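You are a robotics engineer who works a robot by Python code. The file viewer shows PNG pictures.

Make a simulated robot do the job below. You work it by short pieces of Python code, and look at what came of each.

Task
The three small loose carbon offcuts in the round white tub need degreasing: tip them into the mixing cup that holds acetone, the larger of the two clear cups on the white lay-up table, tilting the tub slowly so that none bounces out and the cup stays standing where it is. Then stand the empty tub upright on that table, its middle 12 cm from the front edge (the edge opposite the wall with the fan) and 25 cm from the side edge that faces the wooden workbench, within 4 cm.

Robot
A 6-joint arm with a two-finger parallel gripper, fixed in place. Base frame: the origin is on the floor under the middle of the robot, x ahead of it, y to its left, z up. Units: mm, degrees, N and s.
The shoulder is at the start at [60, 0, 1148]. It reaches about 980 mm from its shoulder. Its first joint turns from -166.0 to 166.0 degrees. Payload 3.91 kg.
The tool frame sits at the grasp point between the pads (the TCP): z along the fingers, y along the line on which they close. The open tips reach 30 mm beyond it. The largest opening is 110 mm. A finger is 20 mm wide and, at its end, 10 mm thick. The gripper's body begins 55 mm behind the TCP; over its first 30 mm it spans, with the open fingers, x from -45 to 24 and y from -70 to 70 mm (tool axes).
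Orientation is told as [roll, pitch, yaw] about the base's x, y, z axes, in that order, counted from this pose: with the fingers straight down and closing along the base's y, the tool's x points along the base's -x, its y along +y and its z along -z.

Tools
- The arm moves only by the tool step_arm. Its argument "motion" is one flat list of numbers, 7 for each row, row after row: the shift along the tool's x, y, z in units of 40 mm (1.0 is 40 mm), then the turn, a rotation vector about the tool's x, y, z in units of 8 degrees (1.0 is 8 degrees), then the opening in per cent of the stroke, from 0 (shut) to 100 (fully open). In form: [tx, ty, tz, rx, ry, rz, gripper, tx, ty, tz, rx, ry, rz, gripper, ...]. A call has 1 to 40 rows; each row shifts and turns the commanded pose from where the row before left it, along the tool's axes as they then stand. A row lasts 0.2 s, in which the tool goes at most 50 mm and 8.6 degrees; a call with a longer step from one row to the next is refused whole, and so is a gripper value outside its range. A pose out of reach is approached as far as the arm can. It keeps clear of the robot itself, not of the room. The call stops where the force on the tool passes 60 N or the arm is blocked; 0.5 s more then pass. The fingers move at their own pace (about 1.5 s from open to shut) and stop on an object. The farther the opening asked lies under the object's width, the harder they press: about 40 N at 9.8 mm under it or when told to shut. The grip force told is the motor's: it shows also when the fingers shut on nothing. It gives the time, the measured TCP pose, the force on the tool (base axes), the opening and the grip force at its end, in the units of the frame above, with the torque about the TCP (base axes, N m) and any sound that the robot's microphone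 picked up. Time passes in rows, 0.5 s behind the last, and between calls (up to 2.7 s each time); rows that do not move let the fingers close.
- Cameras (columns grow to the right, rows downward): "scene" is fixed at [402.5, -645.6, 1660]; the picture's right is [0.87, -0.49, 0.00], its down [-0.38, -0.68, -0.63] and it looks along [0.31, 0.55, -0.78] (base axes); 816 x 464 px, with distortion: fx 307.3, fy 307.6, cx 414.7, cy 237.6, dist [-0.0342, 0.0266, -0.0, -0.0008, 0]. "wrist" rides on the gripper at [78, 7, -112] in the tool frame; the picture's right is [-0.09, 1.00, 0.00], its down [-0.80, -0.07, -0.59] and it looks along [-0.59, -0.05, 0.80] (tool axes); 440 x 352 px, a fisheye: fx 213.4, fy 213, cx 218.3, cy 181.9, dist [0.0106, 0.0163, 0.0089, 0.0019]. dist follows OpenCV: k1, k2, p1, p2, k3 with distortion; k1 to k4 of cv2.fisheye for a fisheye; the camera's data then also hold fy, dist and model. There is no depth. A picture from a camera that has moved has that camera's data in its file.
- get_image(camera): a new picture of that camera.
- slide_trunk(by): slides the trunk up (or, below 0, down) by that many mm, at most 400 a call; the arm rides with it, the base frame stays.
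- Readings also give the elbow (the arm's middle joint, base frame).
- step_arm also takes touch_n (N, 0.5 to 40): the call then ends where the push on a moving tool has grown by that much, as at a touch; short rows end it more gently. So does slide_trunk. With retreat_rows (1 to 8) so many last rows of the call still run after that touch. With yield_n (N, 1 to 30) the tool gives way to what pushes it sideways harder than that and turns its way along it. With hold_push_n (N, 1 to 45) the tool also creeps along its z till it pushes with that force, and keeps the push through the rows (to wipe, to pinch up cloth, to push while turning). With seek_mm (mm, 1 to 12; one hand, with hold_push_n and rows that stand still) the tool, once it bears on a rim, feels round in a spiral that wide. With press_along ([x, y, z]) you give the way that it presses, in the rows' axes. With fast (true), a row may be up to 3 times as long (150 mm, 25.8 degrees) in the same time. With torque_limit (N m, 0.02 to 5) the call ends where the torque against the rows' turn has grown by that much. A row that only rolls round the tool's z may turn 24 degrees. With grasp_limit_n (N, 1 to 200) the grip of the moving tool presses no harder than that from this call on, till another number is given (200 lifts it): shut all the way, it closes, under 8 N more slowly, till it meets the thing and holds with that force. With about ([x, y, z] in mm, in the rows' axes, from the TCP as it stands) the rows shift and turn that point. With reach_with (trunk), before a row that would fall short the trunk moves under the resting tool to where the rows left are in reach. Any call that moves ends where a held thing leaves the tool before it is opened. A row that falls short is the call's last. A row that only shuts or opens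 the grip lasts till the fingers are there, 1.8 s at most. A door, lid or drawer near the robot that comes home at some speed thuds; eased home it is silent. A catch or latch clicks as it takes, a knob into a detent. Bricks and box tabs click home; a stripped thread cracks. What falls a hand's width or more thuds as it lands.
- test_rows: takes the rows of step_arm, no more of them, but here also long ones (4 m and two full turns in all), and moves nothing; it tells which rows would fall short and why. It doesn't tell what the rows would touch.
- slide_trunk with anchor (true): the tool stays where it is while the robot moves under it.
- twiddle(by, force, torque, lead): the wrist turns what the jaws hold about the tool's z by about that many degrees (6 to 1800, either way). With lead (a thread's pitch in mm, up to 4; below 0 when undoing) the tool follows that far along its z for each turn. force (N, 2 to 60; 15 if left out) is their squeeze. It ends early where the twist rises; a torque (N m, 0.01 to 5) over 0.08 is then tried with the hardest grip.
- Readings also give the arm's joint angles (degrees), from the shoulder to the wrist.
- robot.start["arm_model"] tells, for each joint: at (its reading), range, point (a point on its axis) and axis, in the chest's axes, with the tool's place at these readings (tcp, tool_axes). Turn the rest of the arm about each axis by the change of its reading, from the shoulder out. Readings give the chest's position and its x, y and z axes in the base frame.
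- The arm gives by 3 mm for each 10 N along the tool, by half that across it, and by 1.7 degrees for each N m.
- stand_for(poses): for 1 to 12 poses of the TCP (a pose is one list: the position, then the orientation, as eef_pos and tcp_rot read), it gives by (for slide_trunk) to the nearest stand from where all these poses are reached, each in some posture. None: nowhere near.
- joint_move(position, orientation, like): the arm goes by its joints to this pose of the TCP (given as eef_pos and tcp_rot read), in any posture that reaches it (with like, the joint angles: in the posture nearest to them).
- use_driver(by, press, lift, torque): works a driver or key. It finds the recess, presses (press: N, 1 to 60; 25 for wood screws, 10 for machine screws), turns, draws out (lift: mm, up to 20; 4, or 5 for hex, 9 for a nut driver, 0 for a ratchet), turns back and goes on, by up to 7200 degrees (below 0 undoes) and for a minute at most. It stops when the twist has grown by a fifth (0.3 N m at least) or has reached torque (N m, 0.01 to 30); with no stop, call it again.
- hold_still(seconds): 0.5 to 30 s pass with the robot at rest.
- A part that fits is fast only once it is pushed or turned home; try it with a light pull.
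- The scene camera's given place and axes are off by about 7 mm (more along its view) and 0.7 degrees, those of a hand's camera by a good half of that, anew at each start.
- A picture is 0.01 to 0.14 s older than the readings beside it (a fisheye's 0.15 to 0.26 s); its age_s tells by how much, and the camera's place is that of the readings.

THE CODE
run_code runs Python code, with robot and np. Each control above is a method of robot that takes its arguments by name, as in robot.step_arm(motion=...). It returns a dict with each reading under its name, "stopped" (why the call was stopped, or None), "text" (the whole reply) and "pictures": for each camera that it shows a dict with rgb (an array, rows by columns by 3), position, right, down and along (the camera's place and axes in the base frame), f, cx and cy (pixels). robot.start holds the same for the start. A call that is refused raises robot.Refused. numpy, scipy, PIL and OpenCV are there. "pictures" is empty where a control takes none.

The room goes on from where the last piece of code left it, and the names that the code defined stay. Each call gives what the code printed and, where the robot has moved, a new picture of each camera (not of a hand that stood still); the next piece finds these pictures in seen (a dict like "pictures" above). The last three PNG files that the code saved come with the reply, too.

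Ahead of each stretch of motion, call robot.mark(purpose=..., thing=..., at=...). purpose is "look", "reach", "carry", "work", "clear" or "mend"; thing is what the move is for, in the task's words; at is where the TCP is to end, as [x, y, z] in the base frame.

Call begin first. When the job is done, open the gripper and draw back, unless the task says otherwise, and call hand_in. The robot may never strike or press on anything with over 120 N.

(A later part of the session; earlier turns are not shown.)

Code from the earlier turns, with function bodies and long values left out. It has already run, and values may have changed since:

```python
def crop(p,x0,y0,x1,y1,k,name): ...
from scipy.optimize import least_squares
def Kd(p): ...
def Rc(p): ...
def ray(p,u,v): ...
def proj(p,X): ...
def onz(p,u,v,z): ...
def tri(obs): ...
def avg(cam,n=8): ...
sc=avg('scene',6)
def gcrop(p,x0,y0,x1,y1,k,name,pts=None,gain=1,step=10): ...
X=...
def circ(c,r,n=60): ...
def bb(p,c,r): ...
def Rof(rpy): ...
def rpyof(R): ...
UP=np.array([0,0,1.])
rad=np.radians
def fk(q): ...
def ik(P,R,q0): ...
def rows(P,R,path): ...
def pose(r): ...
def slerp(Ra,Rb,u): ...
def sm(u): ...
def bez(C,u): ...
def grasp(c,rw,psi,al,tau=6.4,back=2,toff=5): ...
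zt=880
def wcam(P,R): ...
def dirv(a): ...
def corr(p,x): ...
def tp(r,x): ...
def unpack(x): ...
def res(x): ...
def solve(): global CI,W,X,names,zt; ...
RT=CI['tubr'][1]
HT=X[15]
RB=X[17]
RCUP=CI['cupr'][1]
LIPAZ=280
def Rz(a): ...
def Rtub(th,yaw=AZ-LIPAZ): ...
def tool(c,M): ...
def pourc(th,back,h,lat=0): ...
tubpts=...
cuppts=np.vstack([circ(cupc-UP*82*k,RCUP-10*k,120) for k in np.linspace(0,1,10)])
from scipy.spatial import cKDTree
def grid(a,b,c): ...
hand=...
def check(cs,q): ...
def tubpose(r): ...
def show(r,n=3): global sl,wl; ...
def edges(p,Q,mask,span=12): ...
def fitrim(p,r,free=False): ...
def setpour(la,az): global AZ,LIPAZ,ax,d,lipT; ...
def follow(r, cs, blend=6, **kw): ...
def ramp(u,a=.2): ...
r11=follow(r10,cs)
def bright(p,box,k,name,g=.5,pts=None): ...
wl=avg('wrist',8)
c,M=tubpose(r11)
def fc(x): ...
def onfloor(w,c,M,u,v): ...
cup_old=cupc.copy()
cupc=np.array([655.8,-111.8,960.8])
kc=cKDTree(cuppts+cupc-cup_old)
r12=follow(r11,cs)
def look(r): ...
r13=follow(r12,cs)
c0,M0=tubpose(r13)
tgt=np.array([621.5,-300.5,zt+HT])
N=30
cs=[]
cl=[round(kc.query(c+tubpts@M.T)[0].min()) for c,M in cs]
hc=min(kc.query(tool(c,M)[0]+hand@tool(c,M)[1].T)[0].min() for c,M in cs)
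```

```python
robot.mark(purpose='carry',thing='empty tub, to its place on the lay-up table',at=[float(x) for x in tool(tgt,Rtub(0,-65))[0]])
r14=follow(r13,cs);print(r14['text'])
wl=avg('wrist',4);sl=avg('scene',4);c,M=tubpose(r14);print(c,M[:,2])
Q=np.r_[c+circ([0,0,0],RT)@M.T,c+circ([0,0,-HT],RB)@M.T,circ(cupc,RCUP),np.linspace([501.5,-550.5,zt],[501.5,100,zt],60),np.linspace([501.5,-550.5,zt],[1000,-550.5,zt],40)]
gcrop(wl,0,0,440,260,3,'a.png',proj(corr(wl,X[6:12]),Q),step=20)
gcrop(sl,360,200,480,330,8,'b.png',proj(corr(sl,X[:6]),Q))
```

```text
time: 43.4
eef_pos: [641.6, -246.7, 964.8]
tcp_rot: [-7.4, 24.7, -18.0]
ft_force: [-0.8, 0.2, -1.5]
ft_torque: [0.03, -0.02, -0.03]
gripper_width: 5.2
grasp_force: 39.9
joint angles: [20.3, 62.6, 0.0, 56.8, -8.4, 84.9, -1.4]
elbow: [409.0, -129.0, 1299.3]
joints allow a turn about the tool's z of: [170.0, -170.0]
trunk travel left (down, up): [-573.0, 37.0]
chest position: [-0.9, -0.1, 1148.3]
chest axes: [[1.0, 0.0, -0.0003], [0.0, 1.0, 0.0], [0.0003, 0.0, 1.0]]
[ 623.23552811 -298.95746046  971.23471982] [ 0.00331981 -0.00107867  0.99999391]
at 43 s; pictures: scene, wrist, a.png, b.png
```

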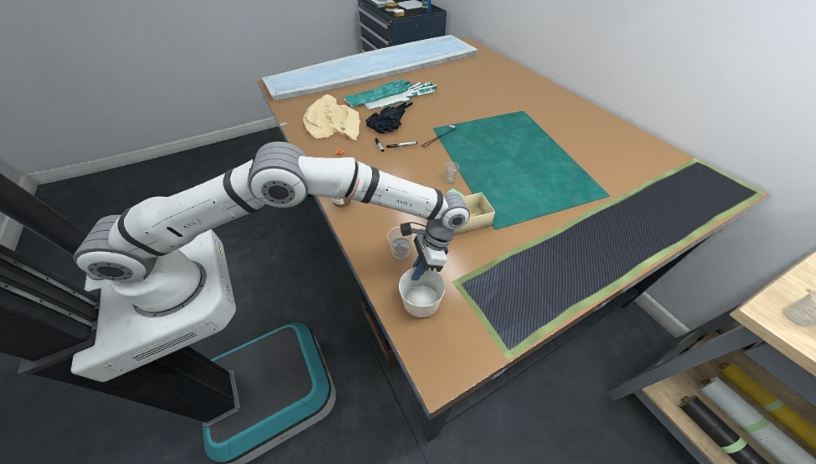

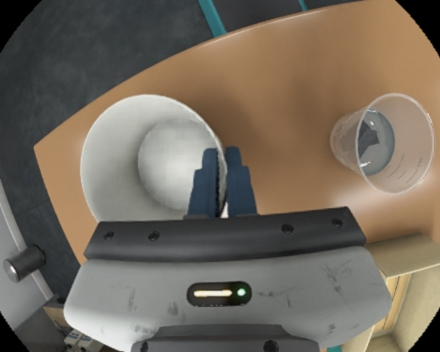

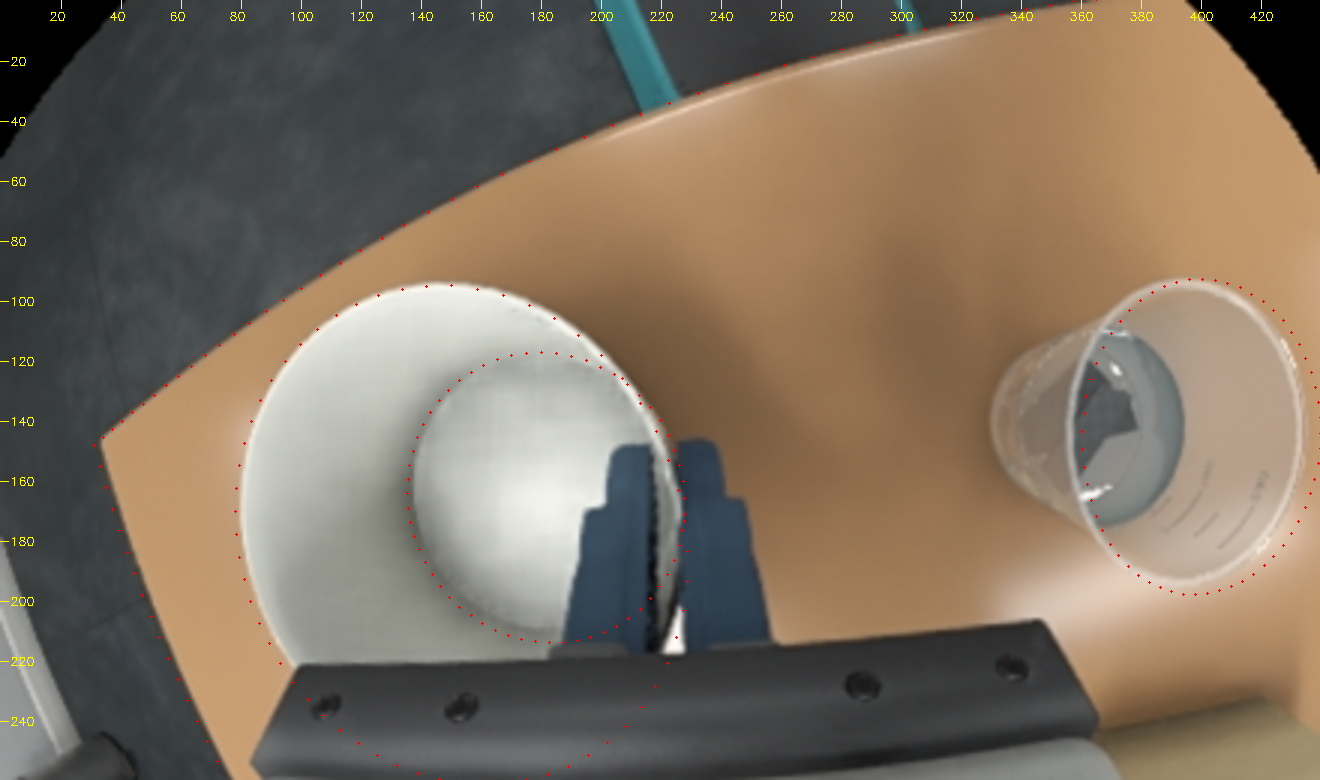

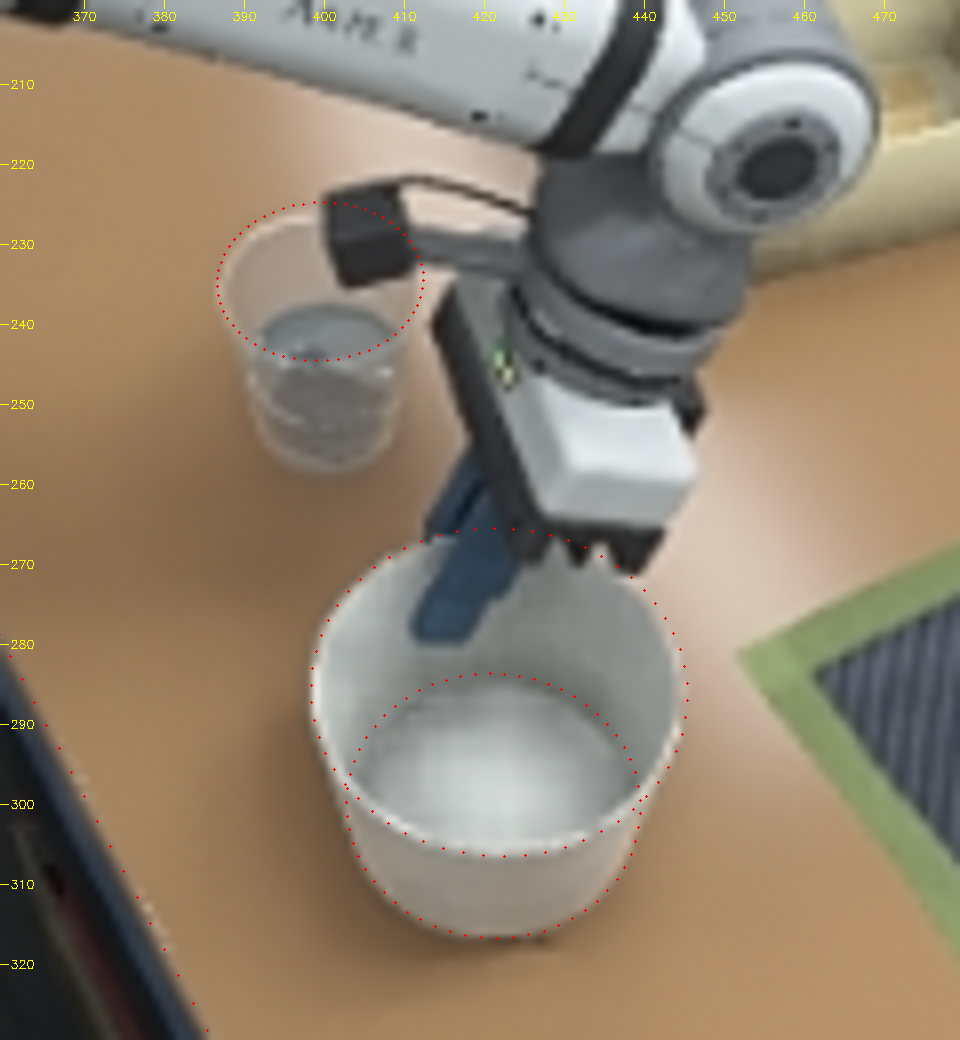

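```python
P,R=pose(r14)
zs=[3,6.5,9.5,11.5,12.7,13.7,14.5,15.2]
r15=robot.step_arm(motion=rows(P,R,[(P-UP*z,R,0) for z in zs]),touch_n=3);print(r15['text'])
```

```text
time: 45.6
eef_pos: [642.0, -247.3, 951.4]
tcp_rot: [-7.4, 24.5, -18.0]
ft_force: [-0.2, 0.4, 0.2]
ft_torque: [0.03, -0.01, -0.04]
gripper_width: 5.2
grasp_force: 40.1
joint angles: [20.3, 63.7, 0.0, 56.7, -8.4, 83.9, -1.3]
elbow: [411.0, -128.6, 1290.4]
joints allow a turn about the tool's z of: [170.0, -170.0]
trunk travel left (down, up): [-573.0, 37.0]
chest position: [-1.0, -0.1, 1148.3]
chest axes: [[1.0, 0.0, -0.0002], [0.0, 1.0, 0.0], [0.0002, 0.0, 1.0]]
stopped in row 8: the force on the tool changed by as much as was asked; the commanded pose now lies on the row's line, as far along as the tool got
at 46 s; pictures: scene, wrist
```

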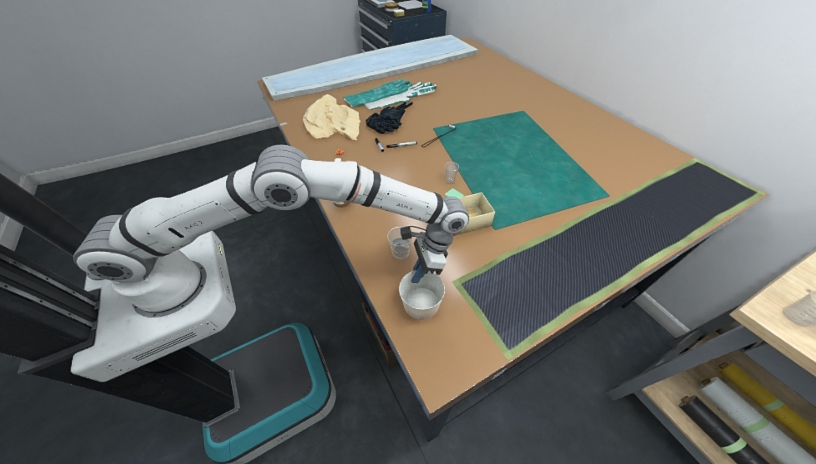

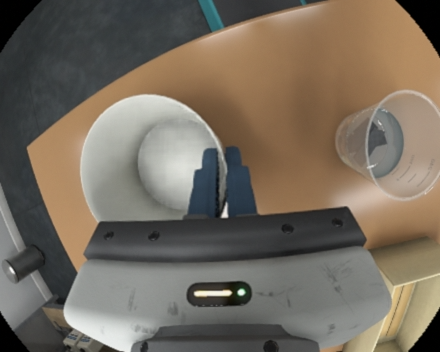

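```python
P,R=pose(r15);PE=np.array([668,-180,1065.]);g2=np.cos(rad(7))*UP+np.sin(rad(7))*dirv(73)
w=wcam(PE,R);print(bb(w,cupc-UP*80,28),bb(w,cupc,38))
N=12;path=[(P,R,28)]
for i in range(1,N+1):
    p=bez([P,P+90*g2,PE],sm(i/N));path.append((p,R,28+72*sm((p[2]-P[2]-50)/55)))
robot.mark(purpose='clear',thing='empty tub',at=[float(x) for x in PE])
r16=robot.step_arm(motion=rows(P,R,path));print(r16['text'])
wl=avg('wrist',8);sl=avg('scene',6)
u=proj(corr(wl,X[6:12]),cupc-UP*50)[0].astype(int)
gcrop(wl,u[0]-45,u[1]-45,u[0]+45,u[1]+45,11,'a.png',gain=1.6)
gcrop(sl,320,150,520,350,5,'b.png',proj(corr(sl,X[:6]),np.r_[circ(tgt,RT),circ(tgt-UP*HT,RB),circ(cup_old,RCUP)]))
A=sl['rgb'].astype(float);B=sc['rgb'].astype(float);k=np.median(B[50:200,450:650]/A[50:200,450:650].clip(1),axis=(0,1))
gcrop({'rgb':(np.abs(A*k-B)*3).clip(0,255).astype(np.uint8)},200,30,700,464,2,'c.png',step=50)
```

```text
[259.09051747 296.67093246 113.07546195 150.96845872] [252.43016541 319.69415571  96.53270206 164.88239142]
time: 49.1
eef_pos: [667.2, -179.4, 1065.7]
tcp_rot: [-7.5, 24.5, -17.9]
ft_force: [-0.1, 0.6, -0.3]
ft_torque: [0.0, 0.02, -0.01]
gripper_width: 109.9
grasp_force: 0.0
joint angles: [14.5, 56.9, 0.0, 52.0, -6.1, 95.9, 2.4]
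elbow: [404.6, -89.7, 1338.1]
joints allow a turn about the tool's z of: [170.0, -170.0]
trunk travel left (down, up): [-573.0, 37.0]
chest position: [-0.9, -0.1, 1148.3]
chest axes: [[1.0, 0.0, -0.0003], [0.0, 1.0, 0.0], [0.0003, 0.0, 1.0]]
at 49 s; pictures: scene, wrist, a.png, b.png, c.png
```

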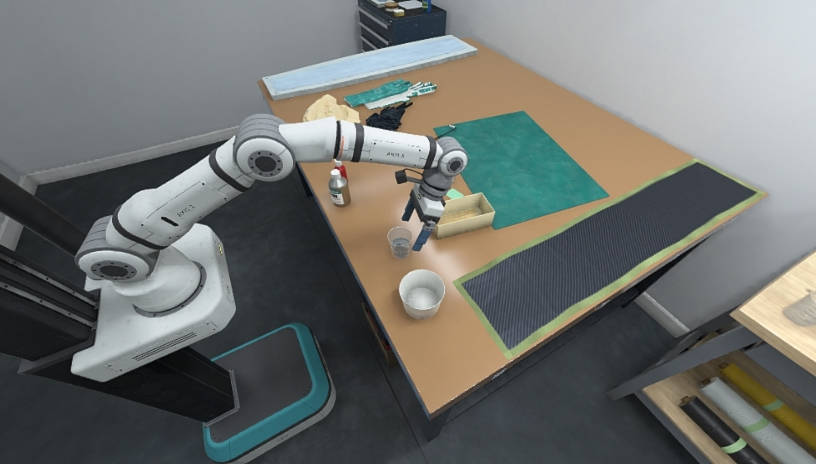

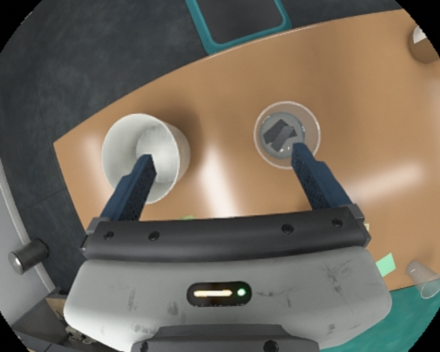

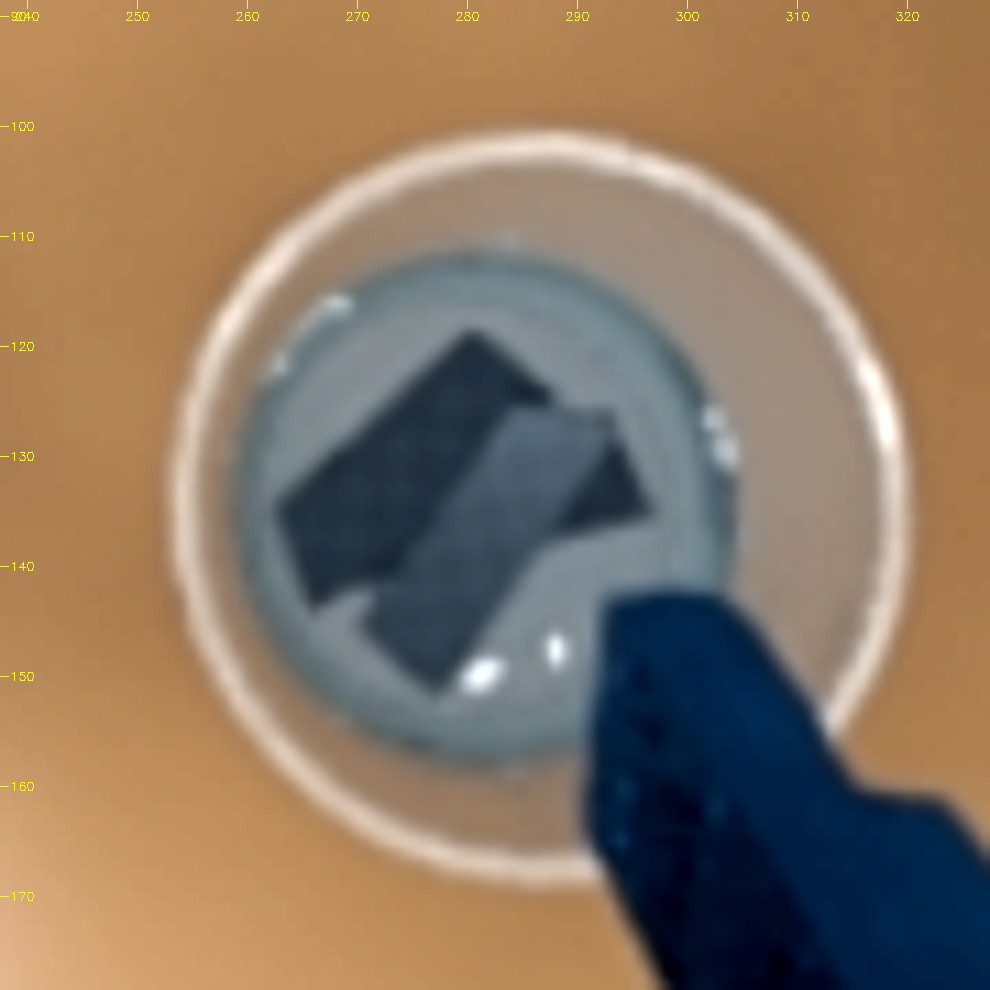

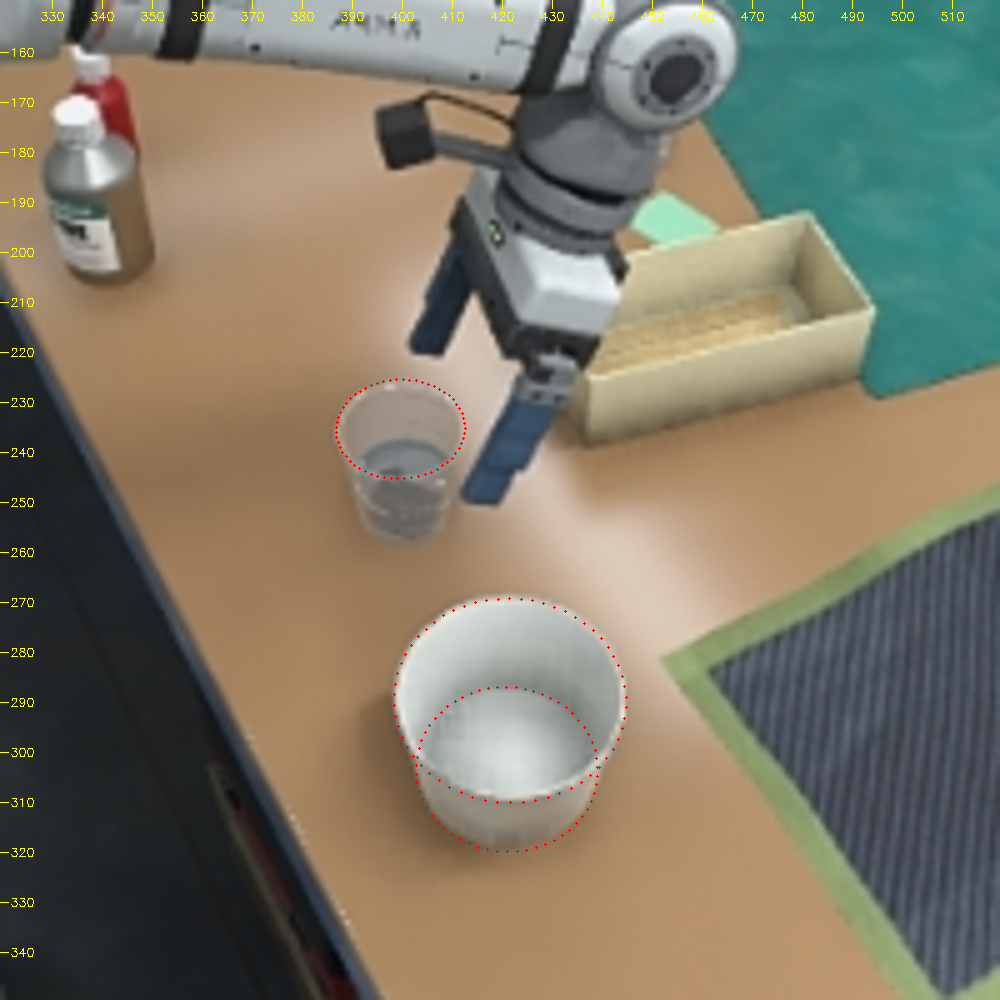

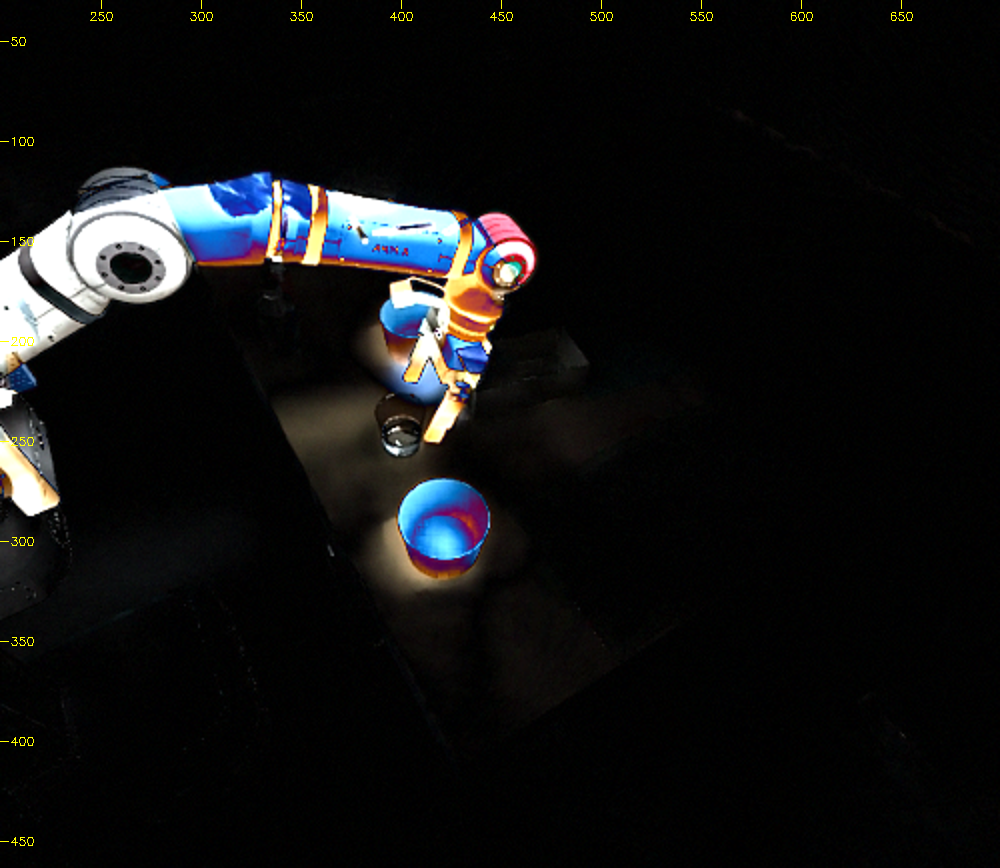

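```python
P,R=pose(r16);PE=P+[-80,0,90];N=7
robot.mark(purpose='clear',thing='mixing cup and empty tub',at=[float(x) for x in PE])
r17=robot.step_arm(motion=rows(P,R,[(P+(PE-P)*sm(i/N),R,100) for i in range(1,N+1)]));print(r17['text'])
Ws=corr(sl,X[:6]);o=least_squares(lambda x:bb(Ws,[*x,zt+HT],RT)-[398.2,445.2,268.5,310.2],[620,-300])
print('from front edge',o.x[0]-501.5,'from side edge',o.x[1]+550.5)
```

```text
time: 51.0
eef_pos: [586.3, -179.3, 1153.9]
tcp_rot: [-7.5, 24.4, -17.9]
ft_force: [0.2, 0.0, -0.6]
ft_torque: [-0.02, 0.03, 0.02]
gripper_width: 109.9
grasp_force: 0.0
joint angles: [16.3, 39.0, 0.0, 71.5, -6.8, 94.0, 0.9]
elbow: [332.1, -78.1, 1435.0]
joints allow a turn about the tool's z of: [170.0, -170.0]
trunk travel left (down, up): [-573.0, 37.0]
chest position: [-0.9, -0.2, 1148.3]
chest axes: [[1.0, 0.0, -0.0003], [0.0, 1.0, 0.0001], [0.0003, -0.0001, 1.0]]
from front edge 120.77992134750355 from side edge 250.40908217623422
at 51 s; pictures: scene, wrist
```

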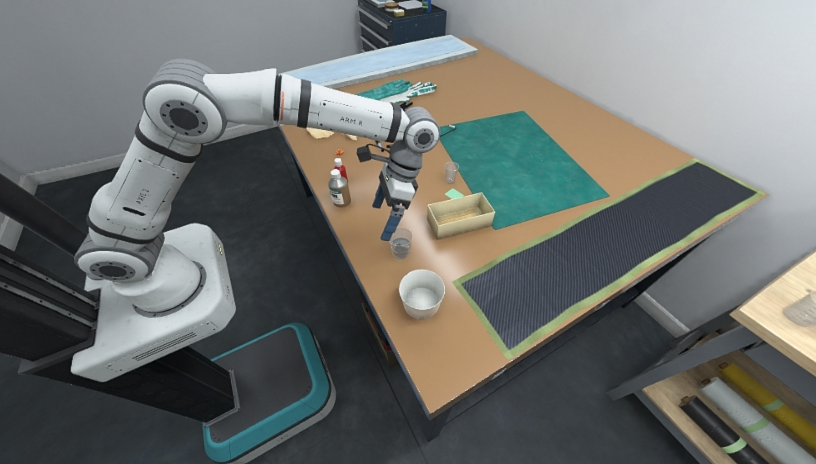

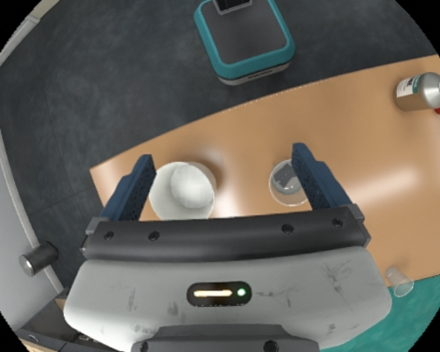

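Request:
hand_in()

```text
Handed in.
```

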